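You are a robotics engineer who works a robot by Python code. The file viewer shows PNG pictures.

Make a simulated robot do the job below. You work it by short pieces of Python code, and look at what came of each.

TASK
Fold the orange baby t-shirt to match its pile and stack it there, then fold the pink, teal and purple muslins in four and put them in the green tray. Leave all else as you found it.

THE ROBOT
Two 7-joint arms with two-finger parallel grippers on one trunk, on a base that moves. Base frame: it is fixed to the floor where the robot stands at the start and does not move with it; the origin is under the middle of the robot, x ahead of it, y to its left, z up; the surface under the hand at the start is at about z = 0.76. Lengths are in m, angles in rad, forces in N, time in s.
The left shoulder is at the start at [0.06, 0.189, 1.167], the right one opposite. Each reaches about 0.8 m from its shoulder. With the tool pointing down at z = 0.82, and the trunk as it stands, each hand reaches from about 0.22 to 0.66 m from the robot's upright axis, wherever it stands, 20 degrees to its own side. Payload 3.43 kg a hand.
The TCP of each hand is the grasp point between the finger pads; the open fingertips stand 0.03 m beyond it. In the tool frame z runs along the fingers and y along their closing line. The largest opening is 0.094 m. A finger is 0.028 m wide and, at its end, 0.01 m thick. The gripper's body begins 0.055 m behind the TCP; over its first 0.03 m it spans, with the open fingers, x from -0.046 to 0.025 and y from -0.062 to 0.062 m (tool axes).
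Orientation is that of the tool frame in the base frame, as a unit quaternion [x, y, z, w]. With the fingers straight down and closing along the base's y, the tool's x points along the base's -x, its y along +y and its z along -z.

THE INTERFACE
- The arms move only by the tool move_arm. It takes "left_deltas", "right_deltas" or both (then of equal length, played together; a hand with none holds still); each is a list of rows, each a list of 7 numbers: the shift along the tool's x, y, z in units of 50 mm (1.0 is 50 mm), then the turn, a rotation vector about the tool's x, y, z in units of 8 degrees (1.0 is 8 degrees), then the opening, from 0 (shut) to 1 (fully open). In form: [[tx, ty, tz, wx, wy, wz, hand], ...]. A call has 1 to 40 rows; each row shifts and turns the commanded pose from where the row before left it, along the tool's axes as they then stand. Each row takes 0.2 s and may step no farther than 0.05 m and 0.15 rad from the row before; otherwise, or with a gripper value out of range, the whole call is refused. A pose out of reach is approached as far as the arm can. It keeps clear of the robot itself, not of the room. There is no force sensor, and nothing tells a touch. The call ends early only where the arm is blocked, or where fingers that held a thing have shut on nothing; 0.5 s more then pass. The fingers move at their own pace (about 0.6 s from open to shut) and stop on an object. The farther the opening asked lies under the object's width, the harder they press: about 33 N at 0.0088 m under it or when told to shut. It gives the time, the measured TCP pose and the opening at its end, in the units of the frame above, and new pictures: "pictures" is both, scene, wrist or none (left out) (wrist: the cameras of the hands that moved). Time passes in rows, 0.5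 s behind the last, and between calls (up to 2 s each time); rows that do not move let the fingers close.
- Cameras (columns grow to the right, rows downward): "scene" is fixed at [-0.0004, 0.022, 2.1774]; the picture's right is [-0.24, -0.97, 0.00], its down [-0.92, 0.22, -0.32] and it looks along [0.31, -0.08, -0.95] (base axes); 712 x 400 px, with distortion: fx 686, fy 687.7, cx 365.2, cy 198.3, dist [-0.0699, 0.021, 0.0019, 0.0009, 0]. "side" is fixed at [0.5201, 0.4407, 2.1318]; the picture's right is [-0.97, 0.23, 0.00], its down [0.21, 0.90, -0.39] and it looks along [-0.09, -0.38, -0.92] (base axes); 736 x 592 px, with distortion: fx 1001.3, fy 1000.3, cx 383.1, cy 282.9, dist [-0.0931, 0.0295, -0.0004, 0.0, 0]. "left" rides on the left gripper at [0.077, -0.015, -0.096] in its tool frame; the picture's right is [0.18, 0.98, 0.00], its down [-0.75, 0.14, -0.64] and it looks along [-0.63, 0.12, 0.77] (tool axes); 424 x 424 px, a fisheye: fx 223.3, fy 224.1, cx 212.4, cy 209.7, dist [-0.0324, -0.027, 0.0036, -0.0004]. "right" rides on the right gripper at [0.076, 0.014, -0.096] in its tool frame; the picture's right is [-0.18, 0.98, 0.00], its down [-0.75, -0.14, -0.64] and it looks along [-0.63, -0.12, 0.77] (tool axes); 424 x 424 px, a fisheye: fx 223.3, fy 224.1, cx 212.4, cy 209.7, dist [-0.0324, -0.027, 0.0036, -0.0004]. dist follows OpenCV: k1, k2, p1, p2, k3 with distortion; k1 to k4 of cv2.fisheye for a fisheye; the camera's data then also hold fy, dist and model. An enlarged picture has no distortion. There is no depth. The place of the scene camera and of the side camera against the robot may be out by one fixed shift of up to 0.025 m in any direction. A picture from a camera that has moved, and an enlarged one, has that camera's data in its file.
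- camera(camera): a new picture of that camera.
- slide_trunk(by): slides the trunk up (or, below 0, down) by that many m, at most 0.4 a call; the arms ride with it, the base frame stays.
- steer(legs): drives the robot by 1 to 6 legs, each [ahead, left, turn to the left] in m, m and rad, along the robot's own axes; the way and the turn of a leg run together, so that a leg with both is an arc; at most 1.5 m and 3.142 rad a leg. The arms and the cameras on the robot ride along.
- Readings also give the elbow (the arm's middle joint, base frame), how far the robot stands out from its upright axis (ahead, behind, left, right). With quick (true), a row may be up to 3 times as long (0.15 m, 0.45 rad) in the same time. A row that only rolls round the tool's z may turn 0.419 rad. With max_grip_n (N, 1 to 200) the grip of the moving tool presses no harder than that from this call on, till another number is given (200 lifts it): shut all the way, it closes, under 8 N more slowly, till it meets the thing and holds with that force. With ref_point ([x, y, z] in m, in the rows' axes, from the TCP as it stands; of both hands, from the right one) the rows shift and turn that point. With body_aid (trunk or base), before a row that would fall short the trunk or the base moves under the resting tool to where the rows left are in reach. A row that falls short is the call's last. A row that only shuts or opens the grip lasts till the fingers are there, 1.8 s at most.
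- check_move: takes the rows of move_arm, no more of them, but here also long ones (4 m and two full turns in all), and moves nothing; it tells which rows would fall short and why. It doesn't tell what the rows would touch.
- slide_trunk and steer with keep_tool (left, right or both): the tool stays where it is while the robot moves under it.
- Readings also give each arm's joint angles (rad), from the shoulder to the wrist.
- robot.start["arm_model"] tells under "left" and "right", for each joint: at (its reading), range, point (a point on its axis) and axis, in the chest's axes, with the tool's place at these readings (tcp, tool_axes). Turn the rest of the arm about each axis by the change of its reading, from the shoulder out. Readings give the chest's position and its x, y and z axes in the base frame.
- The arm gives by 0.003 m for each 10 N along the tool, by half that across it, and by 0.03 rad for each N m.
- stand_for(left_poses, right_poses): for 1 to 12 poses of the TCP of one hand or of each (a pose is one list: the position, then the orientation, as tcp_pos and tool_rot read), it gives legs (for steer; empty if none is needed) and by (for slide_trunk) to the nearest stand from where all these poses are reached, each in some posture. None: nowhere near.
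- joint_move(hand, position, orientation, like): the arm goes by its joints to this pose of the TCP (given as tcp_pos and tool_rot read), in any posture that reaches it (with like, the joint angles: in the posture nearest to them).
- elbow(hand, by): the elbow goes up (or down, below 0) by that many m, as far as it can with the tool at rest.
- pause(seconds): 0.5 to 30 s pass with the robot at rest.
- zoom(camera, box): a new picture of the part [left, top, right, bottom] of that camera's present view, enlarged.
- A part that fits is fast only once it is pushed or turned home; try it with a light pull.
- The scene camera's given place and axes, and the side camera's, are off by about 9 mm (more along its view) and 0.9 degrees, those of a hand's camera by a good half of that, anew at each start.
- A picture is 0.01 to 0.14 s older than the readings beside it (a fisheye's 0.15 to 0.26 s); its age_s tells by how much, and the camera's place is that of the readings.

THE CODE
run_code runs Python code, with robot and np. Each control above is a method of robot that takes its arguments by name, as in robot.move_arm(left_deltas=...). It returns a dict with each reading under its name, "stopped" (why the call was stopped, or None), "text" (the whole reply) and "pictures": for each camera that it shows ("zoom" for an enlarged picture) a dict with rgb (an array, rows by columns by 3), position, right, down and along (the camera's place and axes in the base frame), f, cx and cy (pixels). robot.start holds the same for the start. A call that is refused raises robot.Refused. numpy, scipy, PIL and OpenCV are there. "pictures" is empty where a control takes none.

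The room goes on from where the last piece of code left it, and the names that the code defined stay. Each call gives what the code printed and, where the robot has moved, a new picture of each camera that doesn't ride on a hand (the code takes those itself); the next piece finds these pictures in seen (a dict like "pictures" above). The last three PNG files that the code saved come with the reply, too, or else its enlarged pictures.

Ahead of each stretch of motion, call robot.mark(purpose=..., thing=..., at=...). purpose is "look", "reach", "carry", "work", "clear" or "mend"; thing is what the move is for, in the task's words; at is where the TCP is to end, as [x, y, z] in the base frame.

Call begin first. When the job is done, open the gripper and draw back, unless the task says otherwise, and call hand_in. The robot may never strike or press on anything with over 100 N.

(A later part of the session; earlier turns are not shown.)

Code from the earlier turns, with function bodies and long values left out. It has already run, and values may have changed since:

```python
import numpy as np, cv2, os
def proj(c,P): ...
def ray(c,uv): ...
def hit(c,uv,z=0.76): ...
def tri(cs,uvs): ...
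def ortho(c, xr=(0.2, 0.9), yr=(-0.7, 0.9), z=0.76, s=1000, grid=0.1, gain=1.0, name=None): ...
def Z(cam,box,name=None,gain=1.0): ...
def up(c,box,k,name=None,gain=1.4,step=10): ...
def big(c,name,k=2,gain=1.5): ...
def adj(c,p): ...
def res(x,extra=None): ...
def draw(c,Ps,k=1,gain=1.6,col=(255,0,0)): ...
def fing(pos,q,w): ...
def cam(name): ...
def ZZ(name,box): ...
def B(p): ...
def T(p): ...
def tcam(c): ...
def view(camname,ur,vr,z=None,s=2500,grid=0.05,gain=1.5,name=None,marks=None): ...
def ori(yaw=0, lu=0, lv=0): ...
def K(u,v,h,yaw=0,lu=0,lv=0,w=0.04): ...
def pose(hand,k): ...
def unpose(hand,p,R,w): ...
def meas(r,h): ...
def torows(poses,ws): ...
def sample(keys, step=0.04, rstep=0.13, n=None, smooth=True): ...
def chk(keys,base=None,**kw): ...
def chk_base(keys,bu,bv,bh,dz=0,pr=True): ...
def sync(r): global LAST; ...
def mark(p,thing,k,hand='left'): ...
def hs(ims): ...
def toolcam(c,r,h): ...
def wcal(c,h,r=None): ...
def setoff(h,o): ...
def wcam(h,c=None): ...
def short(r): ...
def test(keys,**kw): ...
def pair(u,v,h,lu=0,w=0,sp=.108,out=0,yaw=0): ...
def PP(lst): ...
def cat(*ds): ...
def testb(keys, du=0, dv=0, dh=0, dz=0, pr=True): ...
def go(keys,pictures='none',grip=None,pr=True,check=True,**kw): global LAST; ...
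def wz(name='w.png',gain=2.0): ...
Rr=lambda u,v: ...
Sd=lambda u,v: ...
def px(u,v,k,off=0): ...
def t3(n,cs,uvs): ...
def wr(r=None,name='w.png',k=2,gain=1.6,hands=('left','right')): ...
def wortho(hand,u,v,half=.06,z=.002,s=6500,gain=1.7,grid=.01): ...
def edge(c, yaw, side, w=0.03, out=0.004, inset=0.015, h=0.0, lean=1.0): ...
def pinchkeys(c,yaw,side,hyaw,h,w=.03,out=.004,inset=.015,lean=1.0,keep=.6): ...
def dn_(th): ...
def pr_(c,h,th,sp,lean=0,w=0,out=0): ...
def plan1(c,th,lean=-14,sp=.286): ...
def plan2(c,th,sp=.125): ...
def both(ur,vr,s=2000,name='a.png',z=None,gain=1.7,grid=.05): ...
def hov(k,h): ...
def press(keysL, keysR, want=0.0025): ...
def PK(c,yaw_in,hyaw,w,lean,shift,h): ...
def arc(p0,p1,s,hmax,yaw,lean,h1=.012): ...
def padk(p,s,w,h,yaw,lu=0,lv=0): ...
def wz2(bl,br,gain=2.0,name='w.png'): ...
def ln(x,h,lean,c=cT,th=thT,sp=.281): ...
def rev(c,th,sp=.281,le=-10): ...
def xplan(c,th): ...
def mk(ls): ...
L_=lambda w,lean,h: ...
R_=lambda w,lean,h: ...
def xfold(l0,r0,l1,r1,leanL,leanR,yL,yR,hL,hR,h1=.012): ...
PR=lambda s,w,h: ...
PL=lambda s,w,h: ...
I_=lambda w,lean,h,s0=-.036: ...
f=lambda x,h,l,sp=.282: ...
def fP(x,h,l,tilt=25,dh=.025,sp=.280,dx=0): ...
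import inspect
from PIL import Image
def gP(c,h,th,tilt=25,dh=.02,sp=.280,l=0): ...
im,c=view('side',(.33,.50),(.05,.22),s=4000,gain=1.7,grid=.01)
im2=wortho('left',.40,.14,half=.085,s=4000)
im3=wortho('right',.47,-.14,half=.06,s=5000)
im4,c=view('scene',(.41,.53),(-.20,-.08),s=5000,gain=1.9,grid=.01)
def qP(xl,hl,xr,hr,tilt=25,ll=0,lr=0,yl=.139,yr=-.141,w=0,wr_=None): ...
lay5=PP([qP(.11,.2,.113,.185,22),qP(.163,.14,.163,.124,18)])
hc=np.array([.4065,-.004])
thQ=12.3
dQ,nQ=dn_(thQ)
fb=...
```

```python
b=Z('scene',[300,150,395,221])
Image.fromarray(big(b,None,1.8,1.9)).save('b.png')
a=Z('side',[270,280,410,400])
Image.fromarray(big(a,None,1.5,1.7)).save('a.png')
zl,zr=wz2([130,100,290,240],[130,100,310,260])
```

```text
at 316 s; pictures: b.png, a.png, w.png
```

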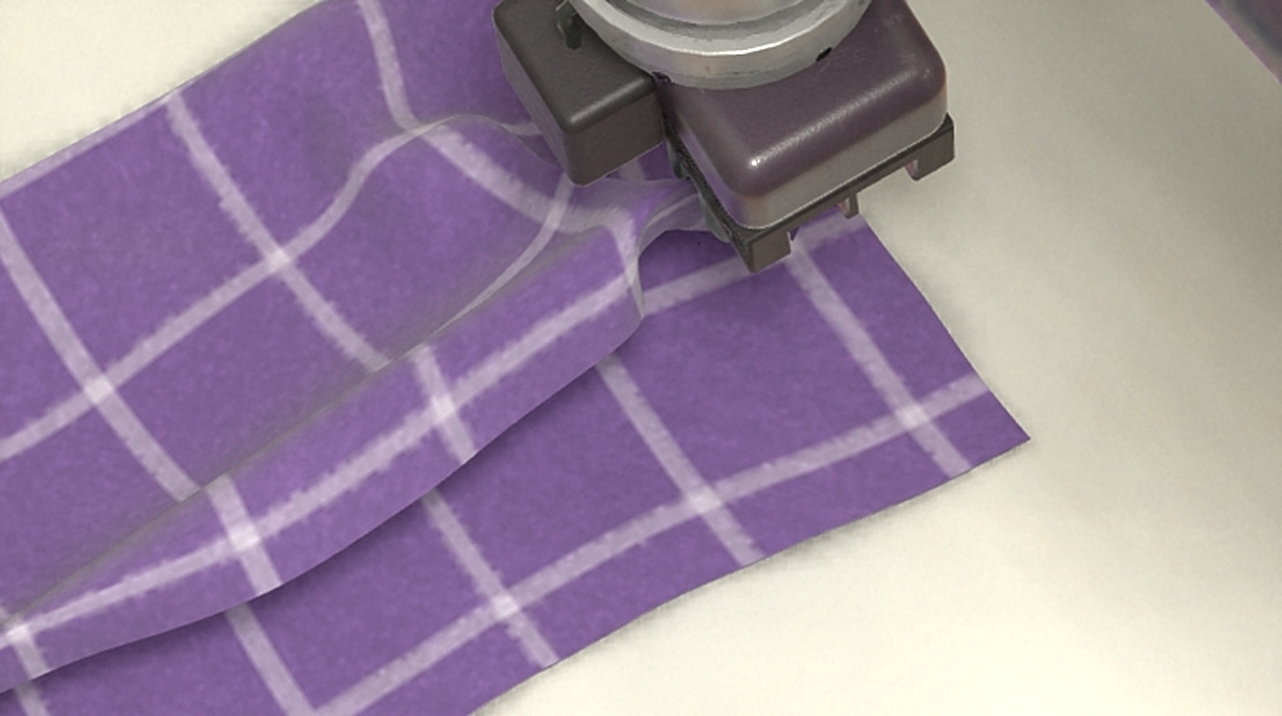

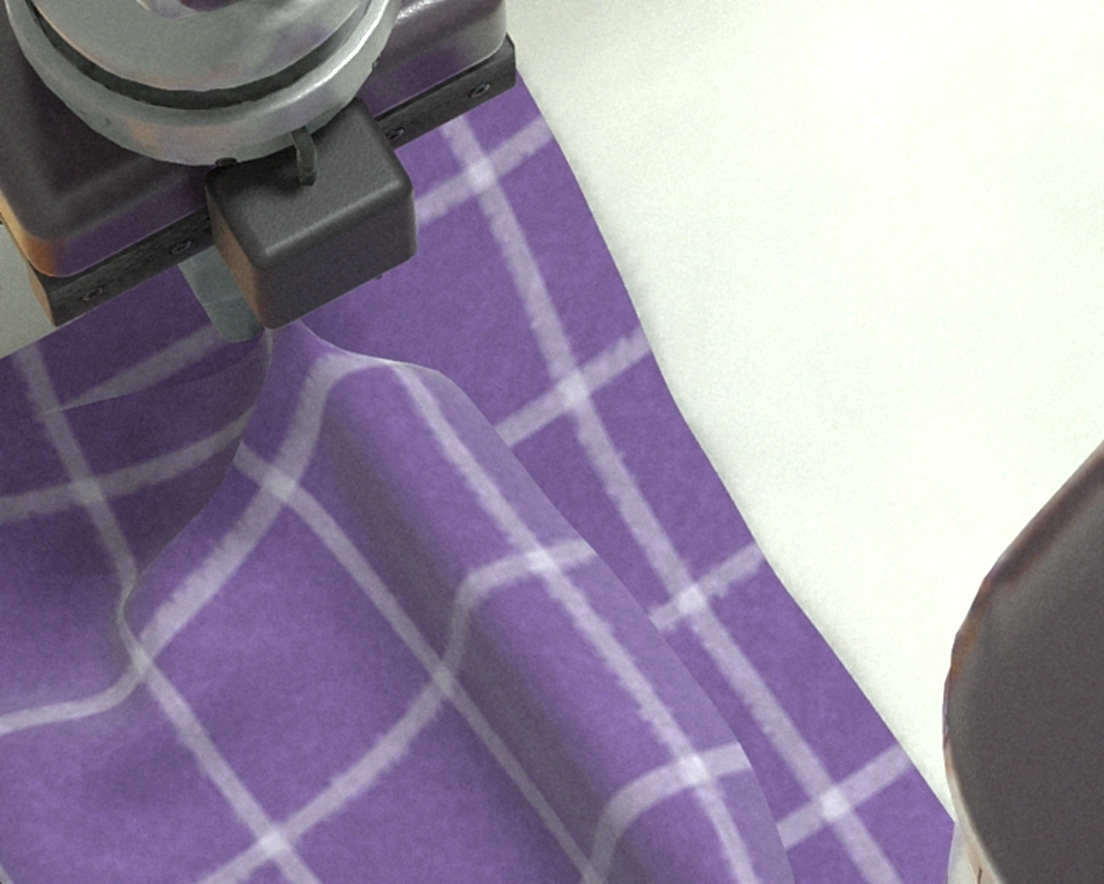

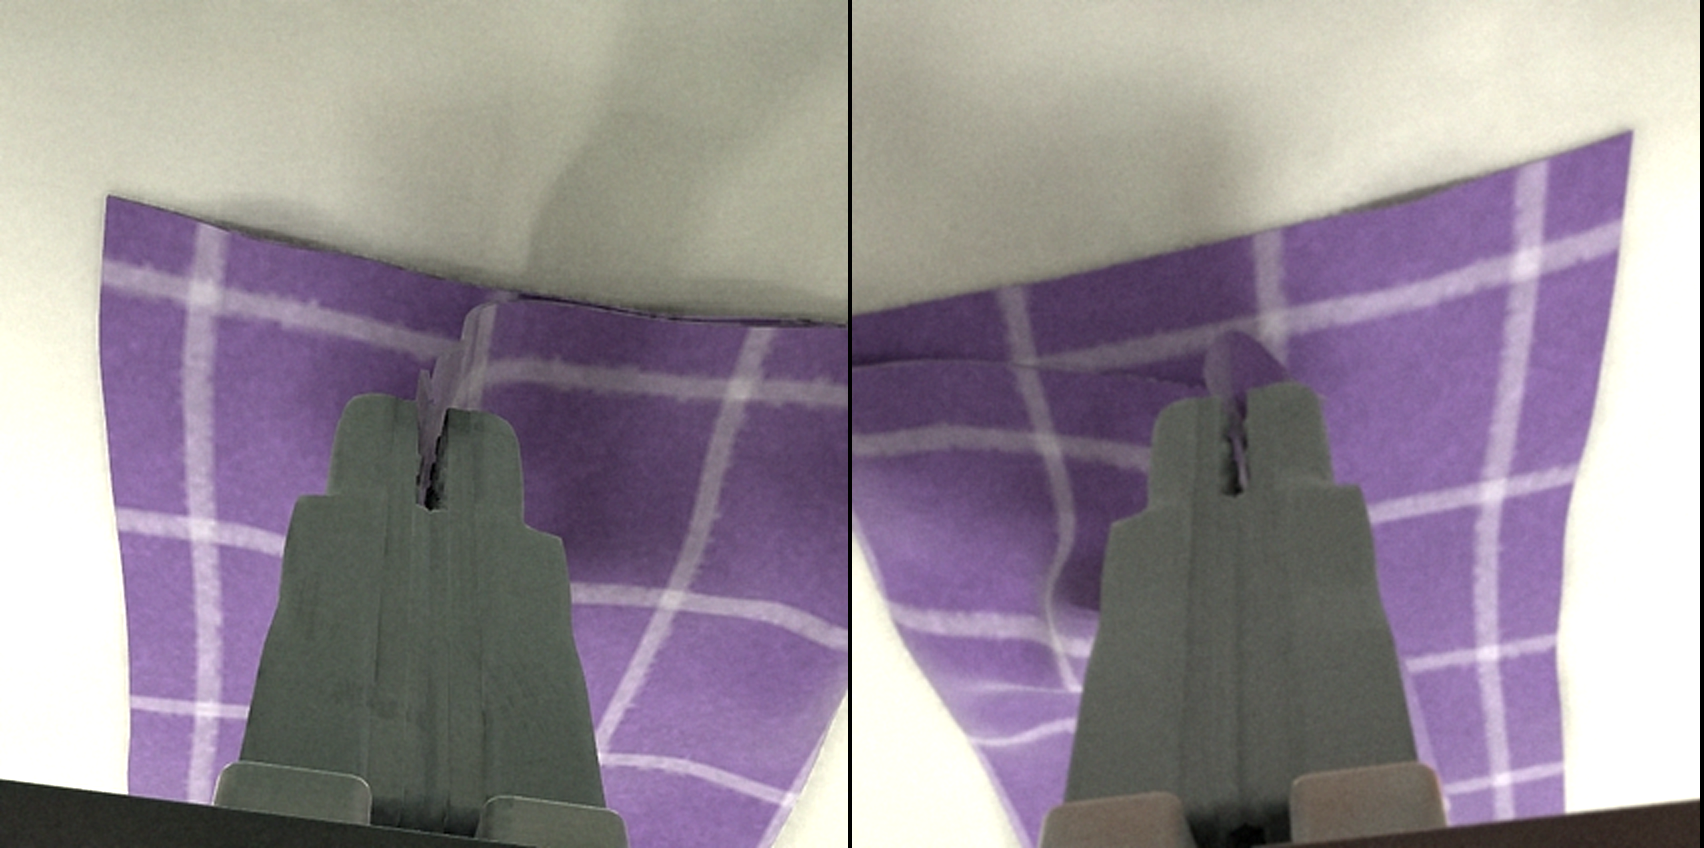

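```python
L,R=qP(.034,.02,.047,.022,4,yl=.141,yr=-.141);R[3]=87
go(PP([(L,R)]),step=.012)
both((.33,.68),(-.22,.26),s=1700,gain=1.8)
zl,zr=wz2([110,90,310,260],[110,90,310,260])
```

```text
left 3 rows; meas [  0.4108   0.1429   0.0181 -77.6338   0.1617   0.0101   0.0023] err mm [ 1.1  1.9 -1.9]
right 3 rows; meas [ 0.483  -0.1308  0.0208 87.4757 -0.8056  3.7098  0.0023] err mm [ 0.5  1.  -1.2]
at 317 s; pictures: scene, side, a.png, w.png
```

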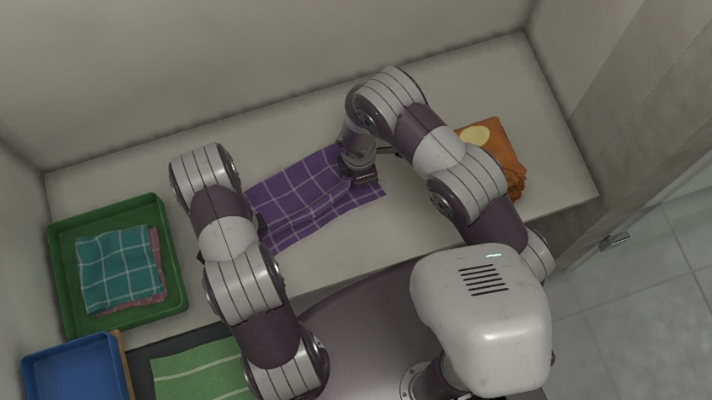

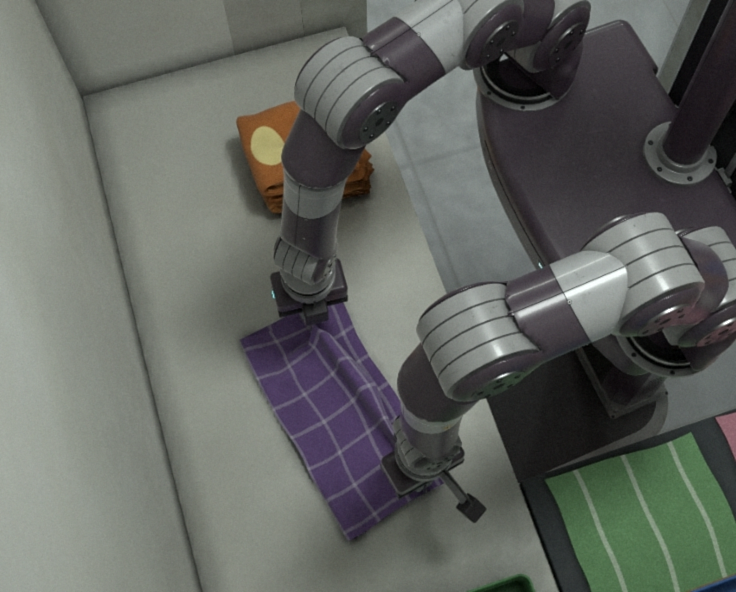

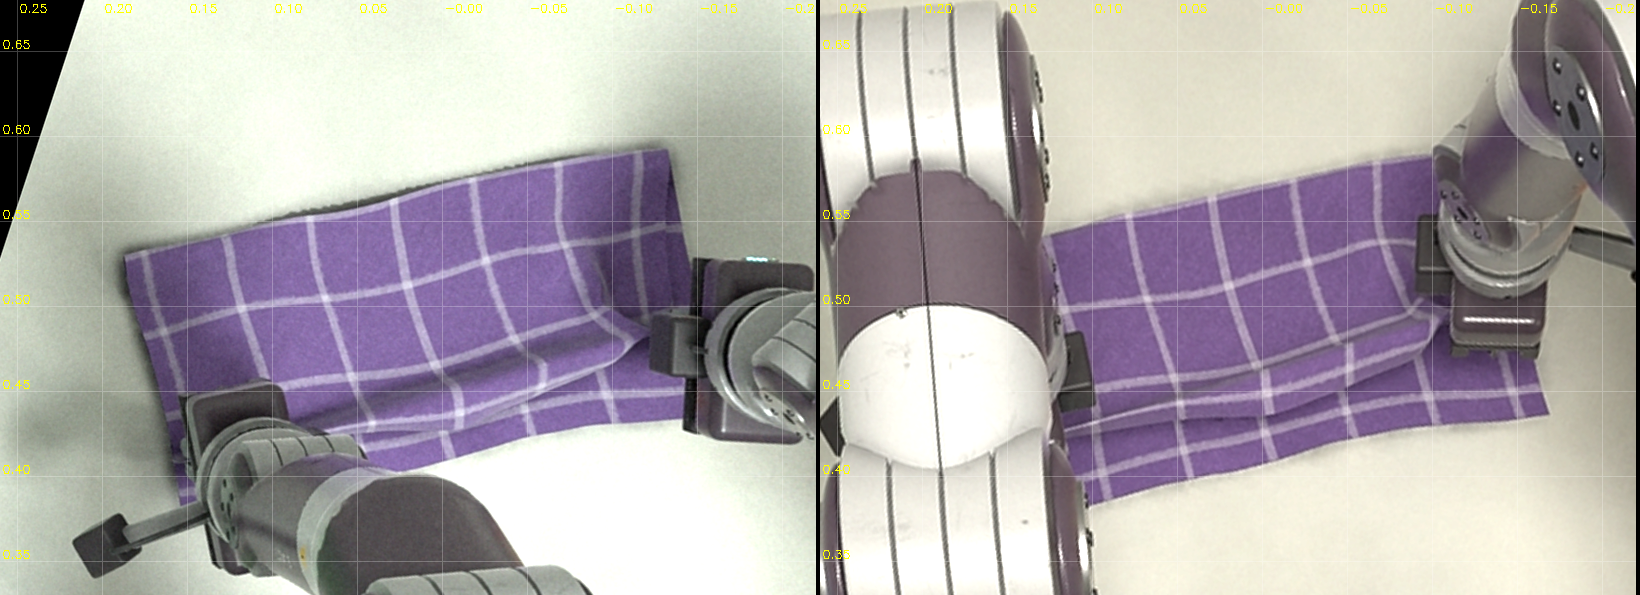

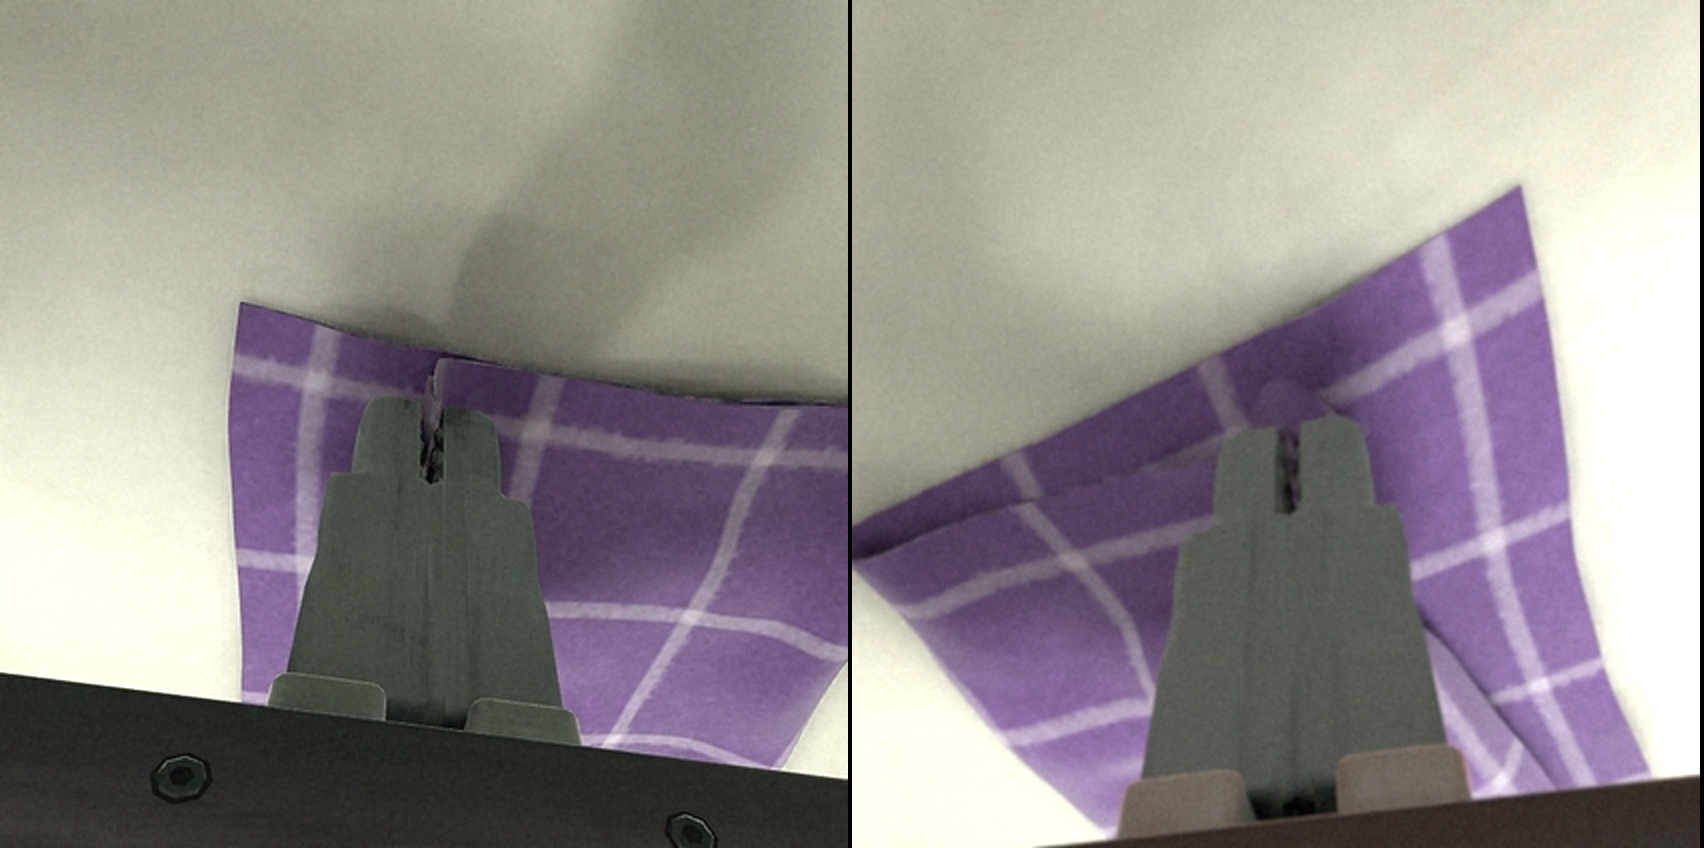

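```python
def qq(xl,hl,xr,hr,w,wr_,yr=-.144,tilt=1):
    L,R=qP(xl,hl,xr,hr,tilt,yl=.141,yr=yr,w=w,wr_=wr_);R[3]=87;return L,R
go(PP([qq(.033,.011,.045,.008,0,0)]),step=.012)
mark('clear','purple muslin',qq(-.012,.06,0,.06,.05,.05)[0],'left')
go(PP([qq(.021,.011,.033,.007,.024,.024),qq(.008,.012,.02,.008,.05,.05),qq(-.008,.024,.003,.022,.052,.052),qq(-.012,.06,0,.06,.05,.05)]),step=.012)
both((.33,.68),(-.22,.26),s=1700,gain=1.8)
zl,zr=wz2([100,90,320,290],[100,90,320,290])
```

```text
left 2 rows; meas [  0.4096   0.1415   0.0097 -77.7015   0.1618   0.01     0.0023] err mm [ 0.9  0.7 -1.3]
right 2 rows; meas [ 0.4813 -0.1343  0.0068 87.3136 -0.5049  0.9288  0.0027] err mm [ 0.1  0.8 -1.2]
left 10 rows; meas [  0.3654   0.133    0.0584 -77.6338   0.1617   0.0101   0.0503] err mm [ 0.7  1.8 -1.6]
right 10 rows; meas [ 0.4381 -0.1446  0.0593 86.7448 -0.4132  1.0055  0.0495] err mm [ 0.9  0.1 -0.7]
at 320 s; pictures: scene, side, a.png, w.png
```

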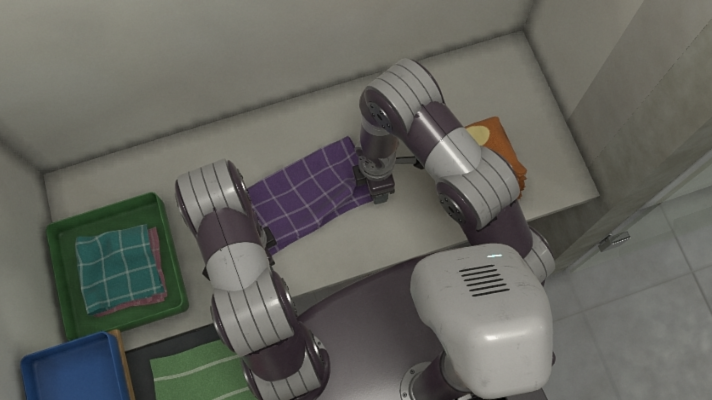

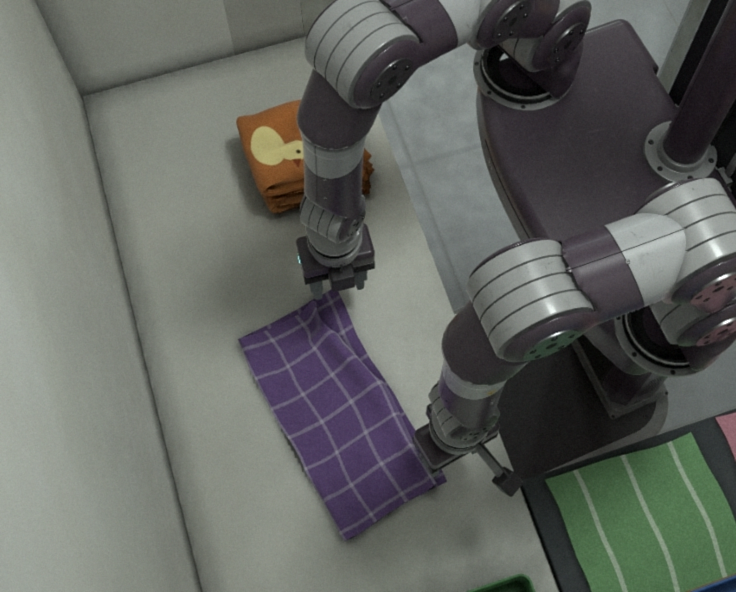

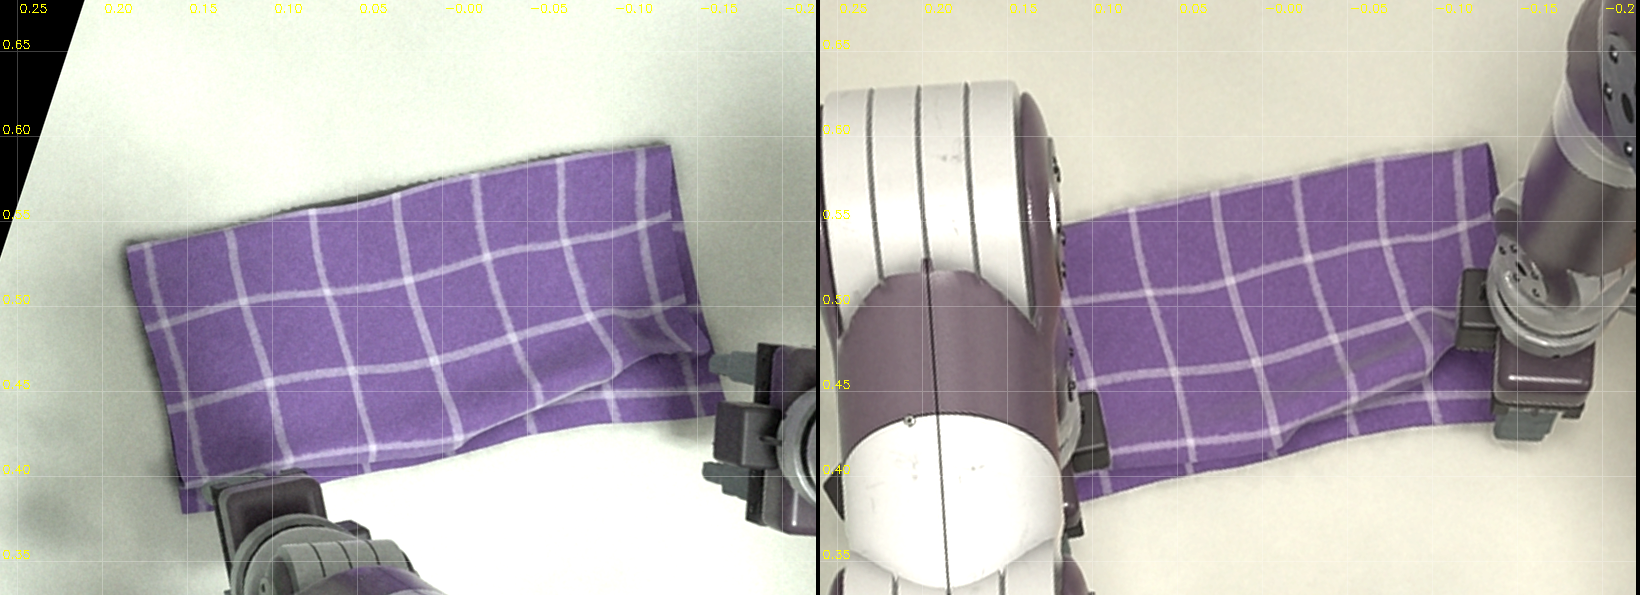

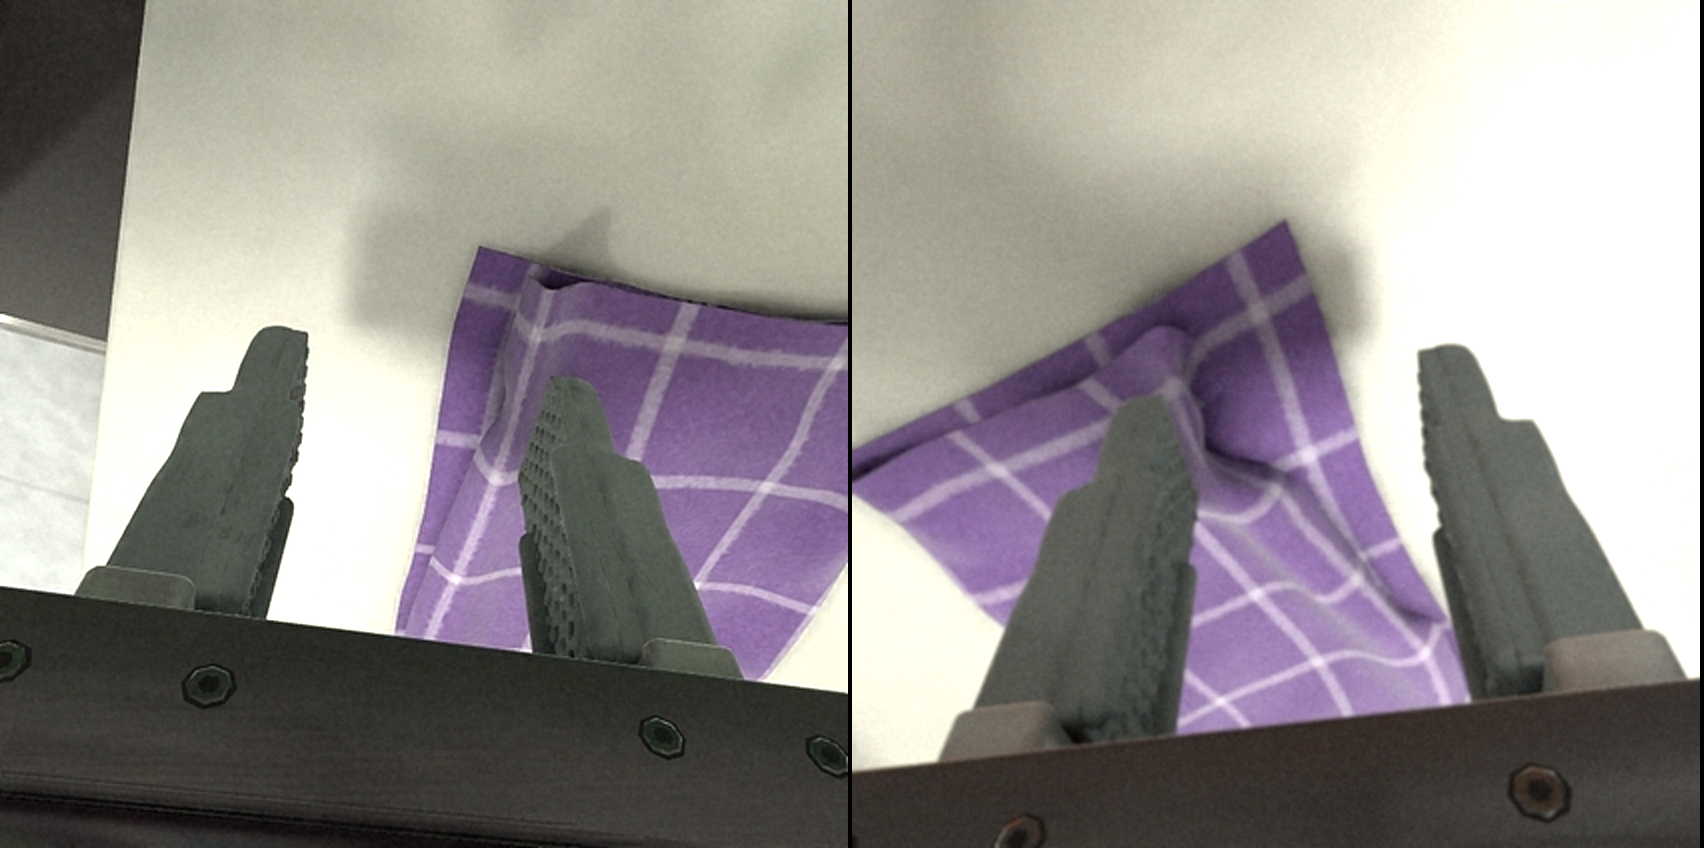

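```python
b=Z('scene',[315,160,385,215])
Image.fromarray(big(b,None,1.8,1.9)).save('b.png')
a=Z('side',[295,285,395,375])
Image.fromarray(big(a,None,1.4,1.7)).save('a.png')
zl,zr=wz2([150,130,250,230],[150,140,250,240])
```

```text
at 320 s; pictures: b.png, a.png, w.png
```

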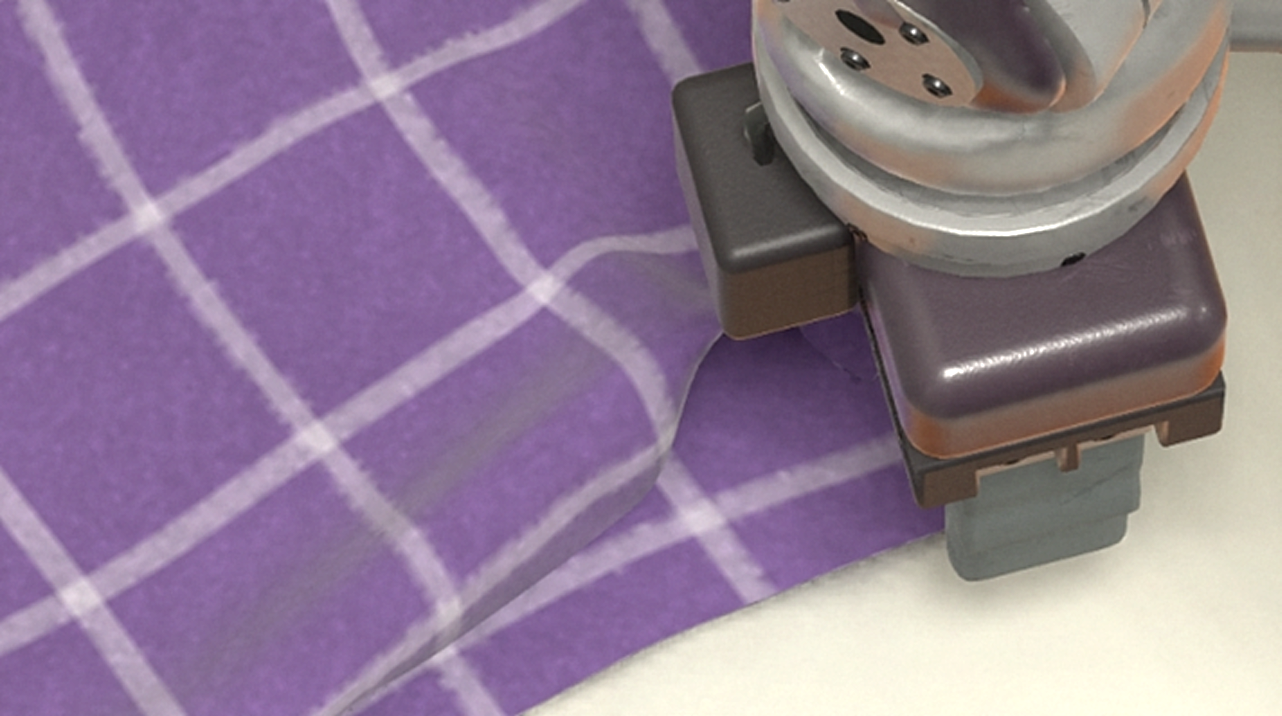

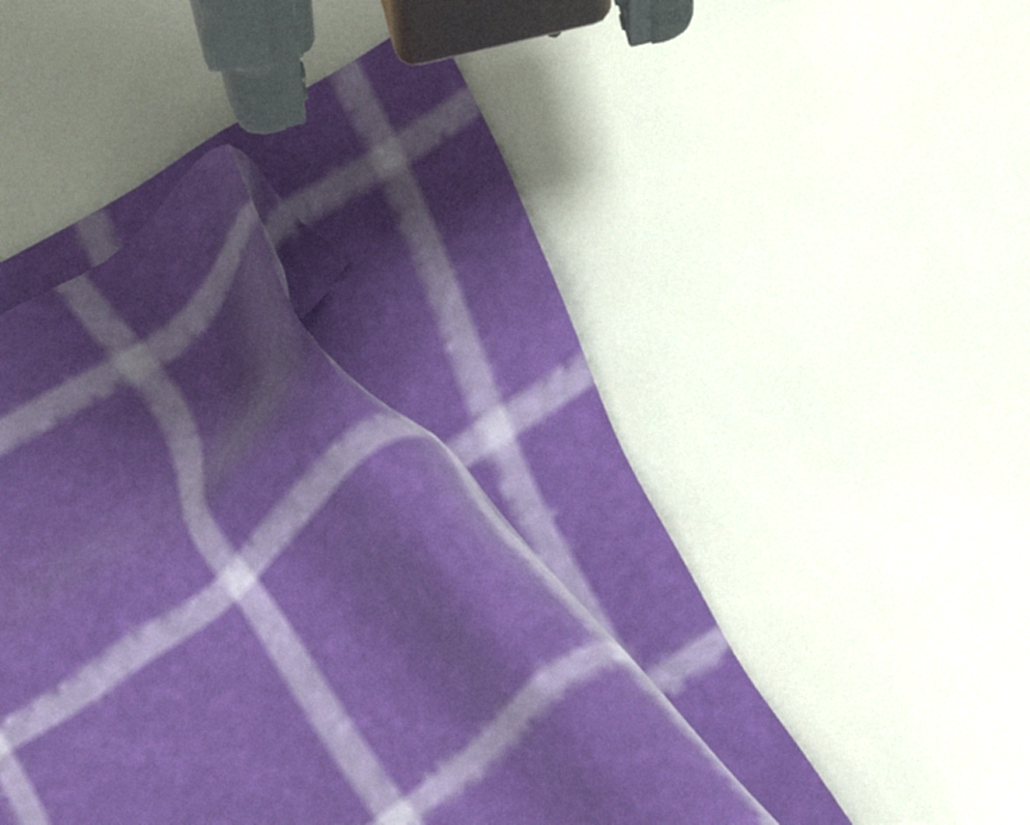

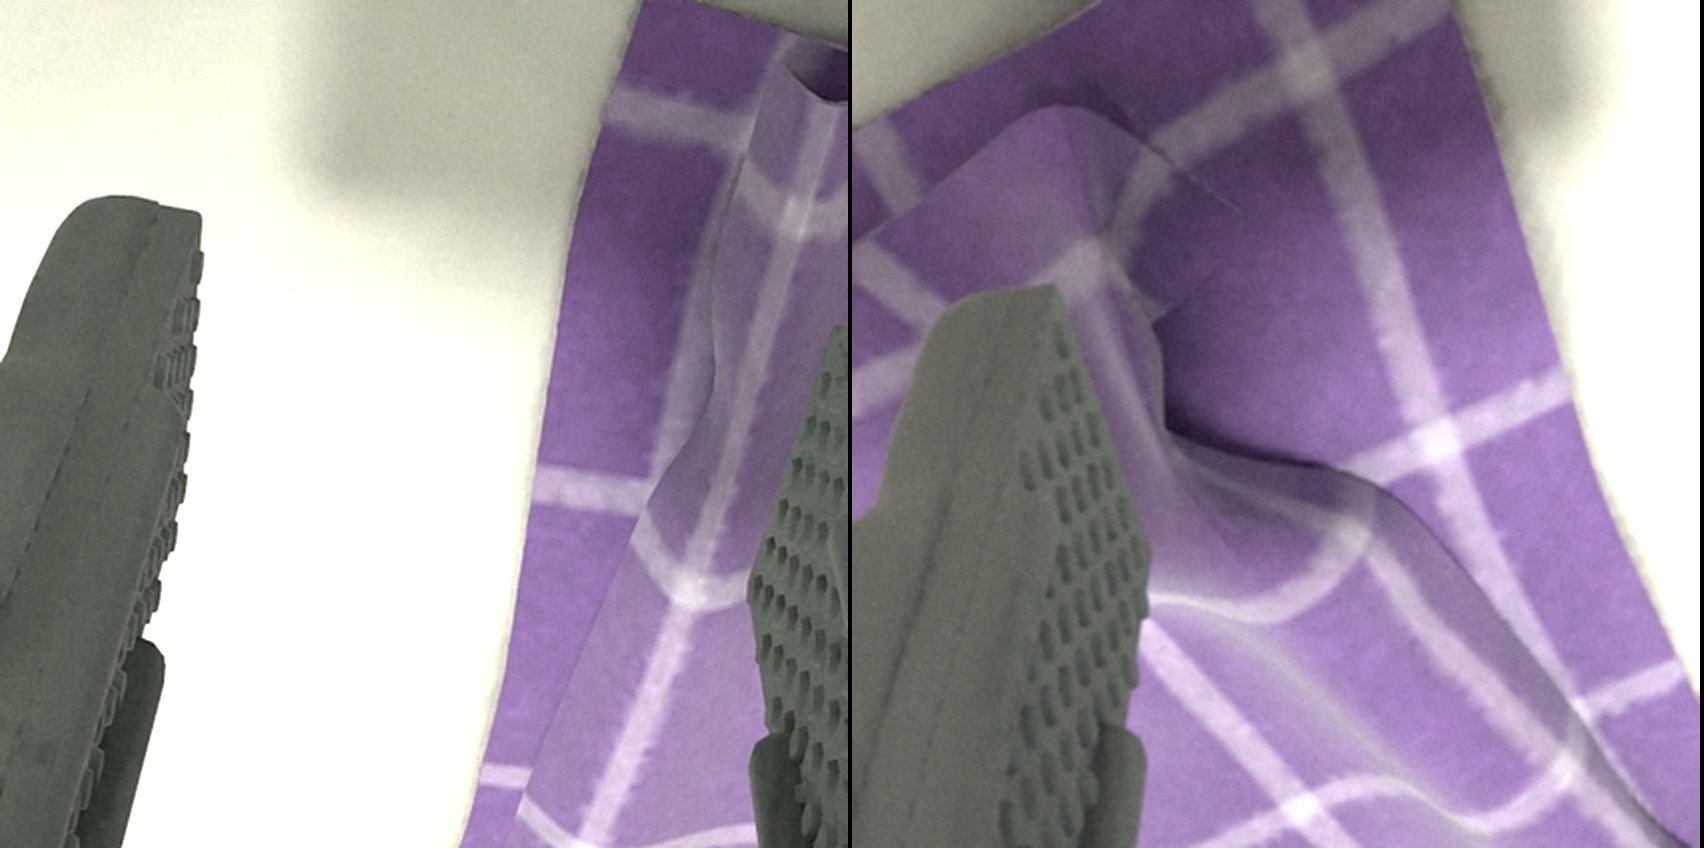

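```python
def enh(im,k=1.0,lo=2,hi=98):
    g=im.astype(float);a,b=np.percentile(g,[lo,hi]);g=np.clip((g-a)/(b-a),0,1)**.8*255
    return cv2.resize(g.astype(np.uint8),None,fx=k,fy=k,interpolation=cv2.INTER_CUBIC)
zr=Z('right',[160,140,235,215]);zs=ZZ('side',[305,292,355,332])
Image.fromarray(enh(zr['rgb'],2.3,1,90)).save('w.png')
Image.fromarray(enh(zs['rgb'],1.5,1,70)).save('a.png')
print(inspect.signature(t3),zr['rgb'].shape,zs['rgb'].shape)
im=wortho('right',.465,-.13,half=.05,s=8000,z=.003)
im2,c=view('side',(.415,.515),(-.18,-.08),s=8000,gain=1.7,grid=.01)
Image.fromarray(hs([im,im2])).save('b.png')
```

```text
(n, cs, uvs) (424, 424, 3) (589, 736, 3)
at 320 s; pictures: w.png, a.png, b.png
```

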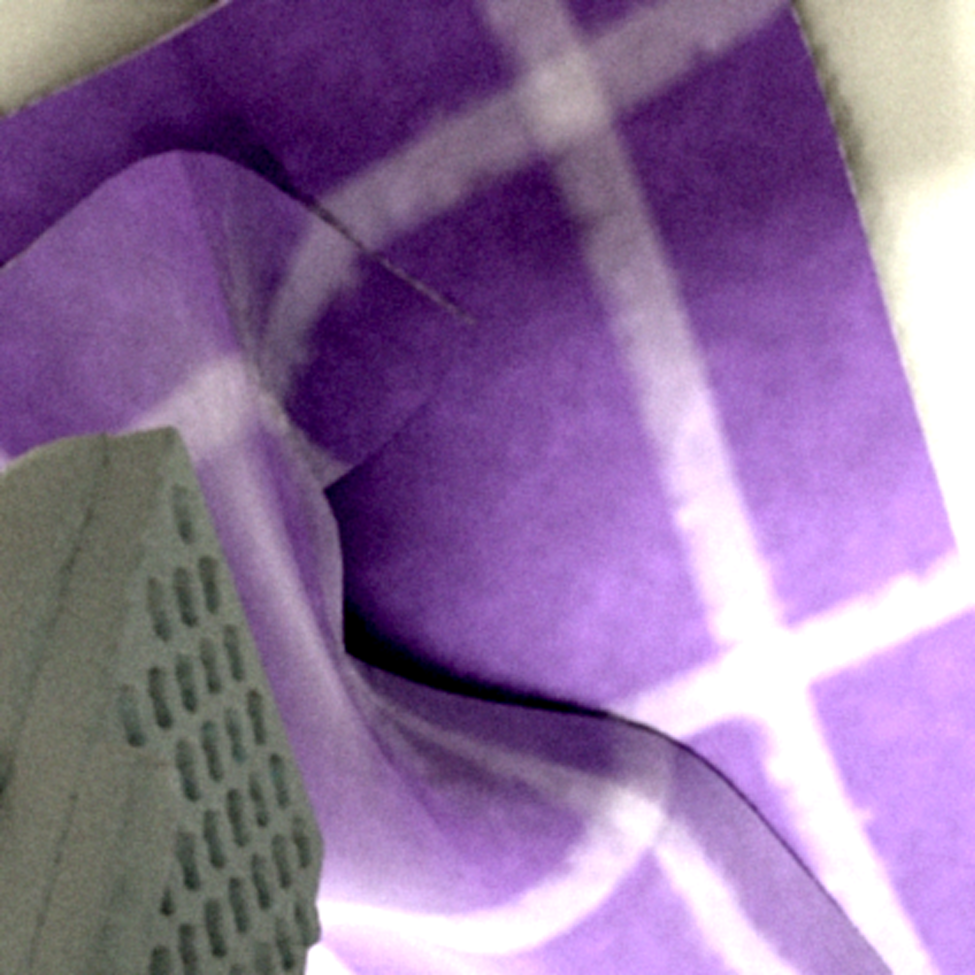

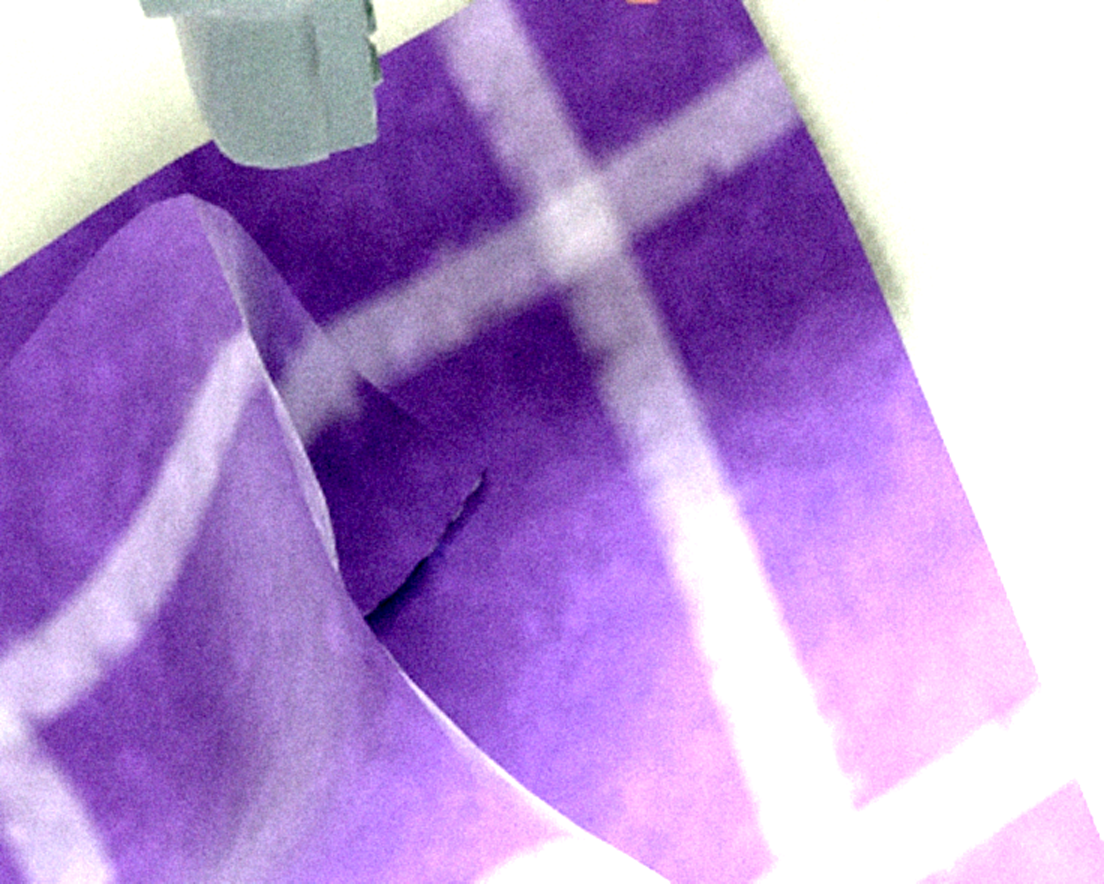

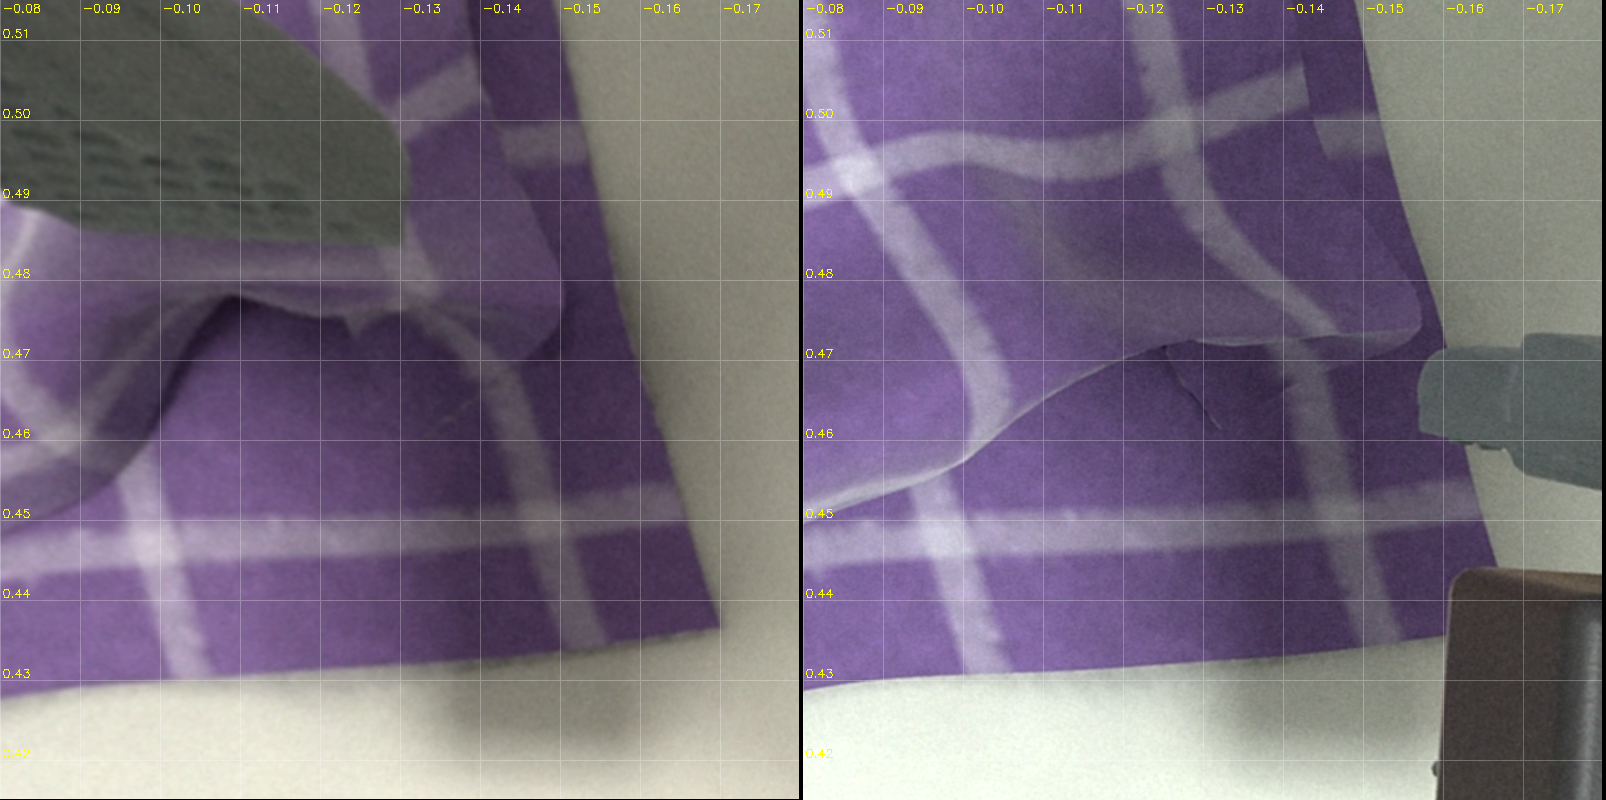

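```python
ang=38;e,_=dn_(ang);Pn=np.array([.4605,-.1325]);w0=.05
Pf=Pn+(w0+.01)*e
def sk(w,h,lean=.5): return K(*(Pf-(w/2+.005)*e),h,ang+90,*(lean*e),w)
print(Pf,sk(w0,.03))
ks=[K(.458,-.131,.055,105,0,0,.05),sk(w0,.04),sk(w0,.024)]
print(test({'right':ks+[sk(w0,-.002),sk(.083,-.002),sk(.083,.04)]}))
mark('mend','purple muslin',sk(w0,-.002),'right')
go({'right':ks},step=.02)
im=wortho('right',.475,-.125,half=.05,s=8000,z=.003)
Image.fromarray(hs([big(Z('right',[110,100,310,270]),None,2,2.0),im])).save('w.png')
```

```text
[ 0.5078 -0.0956] [  0.4841  -0.114    0.03   128.       0.394    0.3078   0.05  ]
True
right 8 rows; meas [  0.485   -0.114    0.0224 127.7709   0.4762   0.3924   0.0495] err mm [ 0.8 -0.  -1.6]
at 322 s; pictures: scene, side, w.png
```

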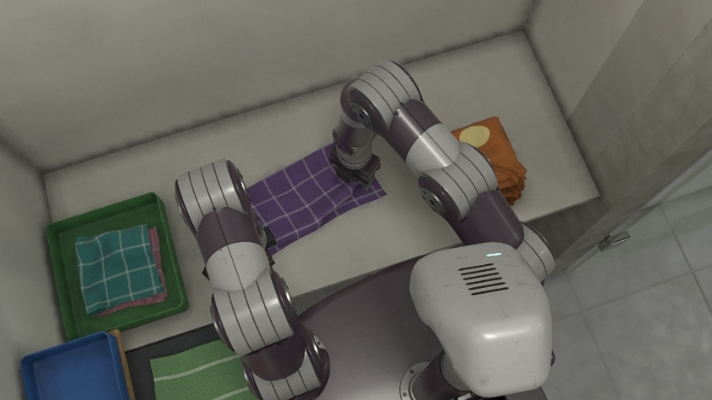

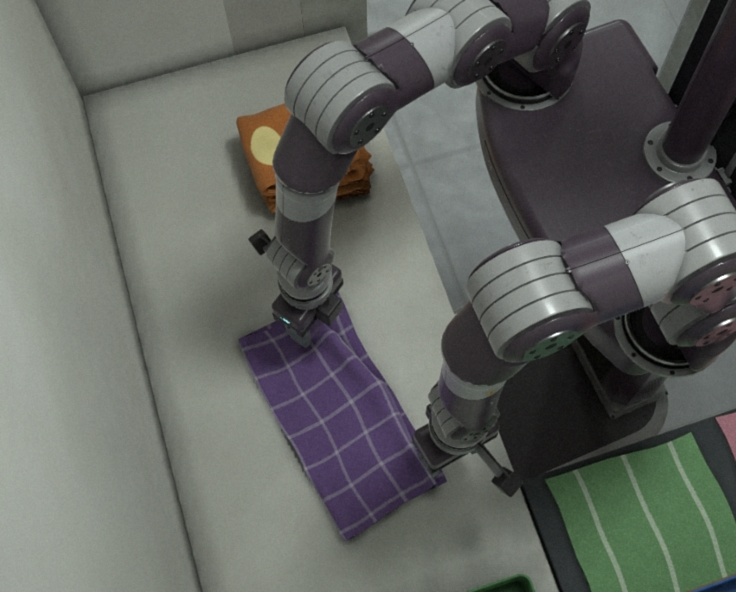

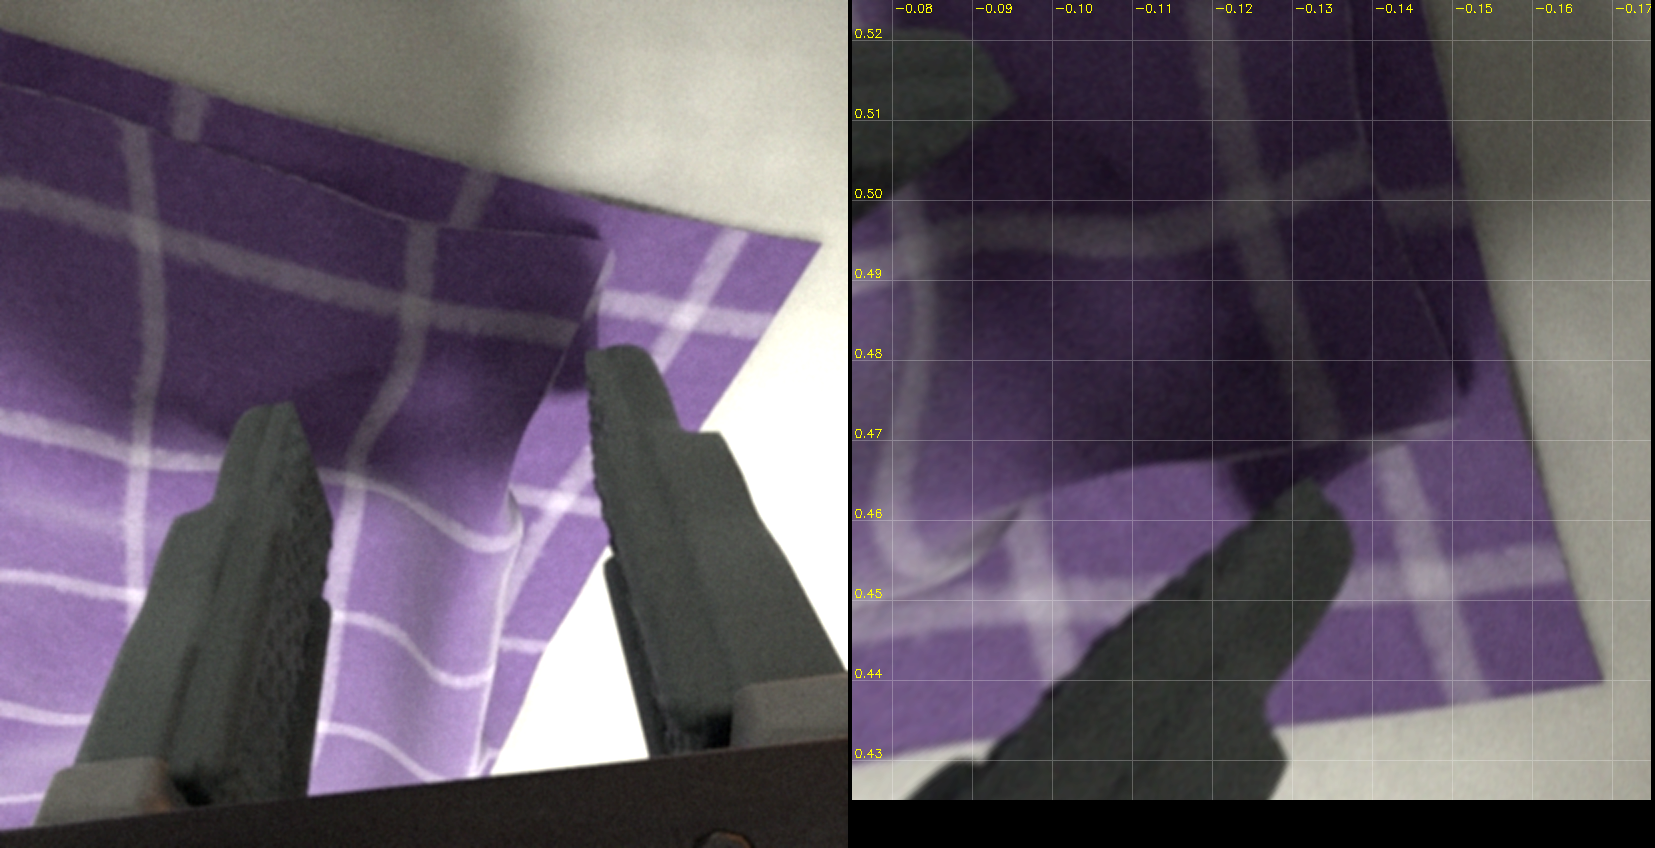

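```python
Pf=Pf+.002*e
go({'right':[sk(w0,.008),sk(w0,-.0012)]},step=.008)
a=big(Z('right',[150,110,310,250]),None,1.6,2.4)
go({'right':[sk(.065,-.0012)]},n=4)
b=big(Z('right',[150,110,310,250]),None,1.6,2.4)
Image.fromarray(hs([a,b])).save('w.png')
```

```text
right 5 rows; meas [  0.4874  -0.1129   0.0011 127.6659   0.5315   0.4922   0.0495] err mm [ 1.7 -0.1  2.3]
Traceback (most recent call last):
  File "code176", line 4, in <module>
    go({'right':[sk(.065,-.0012)]},n=4)
    ~~^^^^^^^^^^^^^^^^^^^^^^^^^^^^^^^^^
  File "code32", line 5, in go
    if check and not test(keys,**kw): raise RuntimeError('not in reach; nothing moved')
                     ~~~~^^^^^^^^^^^
  File "code17", line 4, in test
    out=sample(keys,**kw);a={}
  File "code9", line 35, in sample
    ns.append(int(c if n is None or not n[i] else max(c,n[i])))
                                        ~^^^
TypeError: 'int' object is not subscriptable
at 324 s; pictures: scene, side, 932_zoom.png
```

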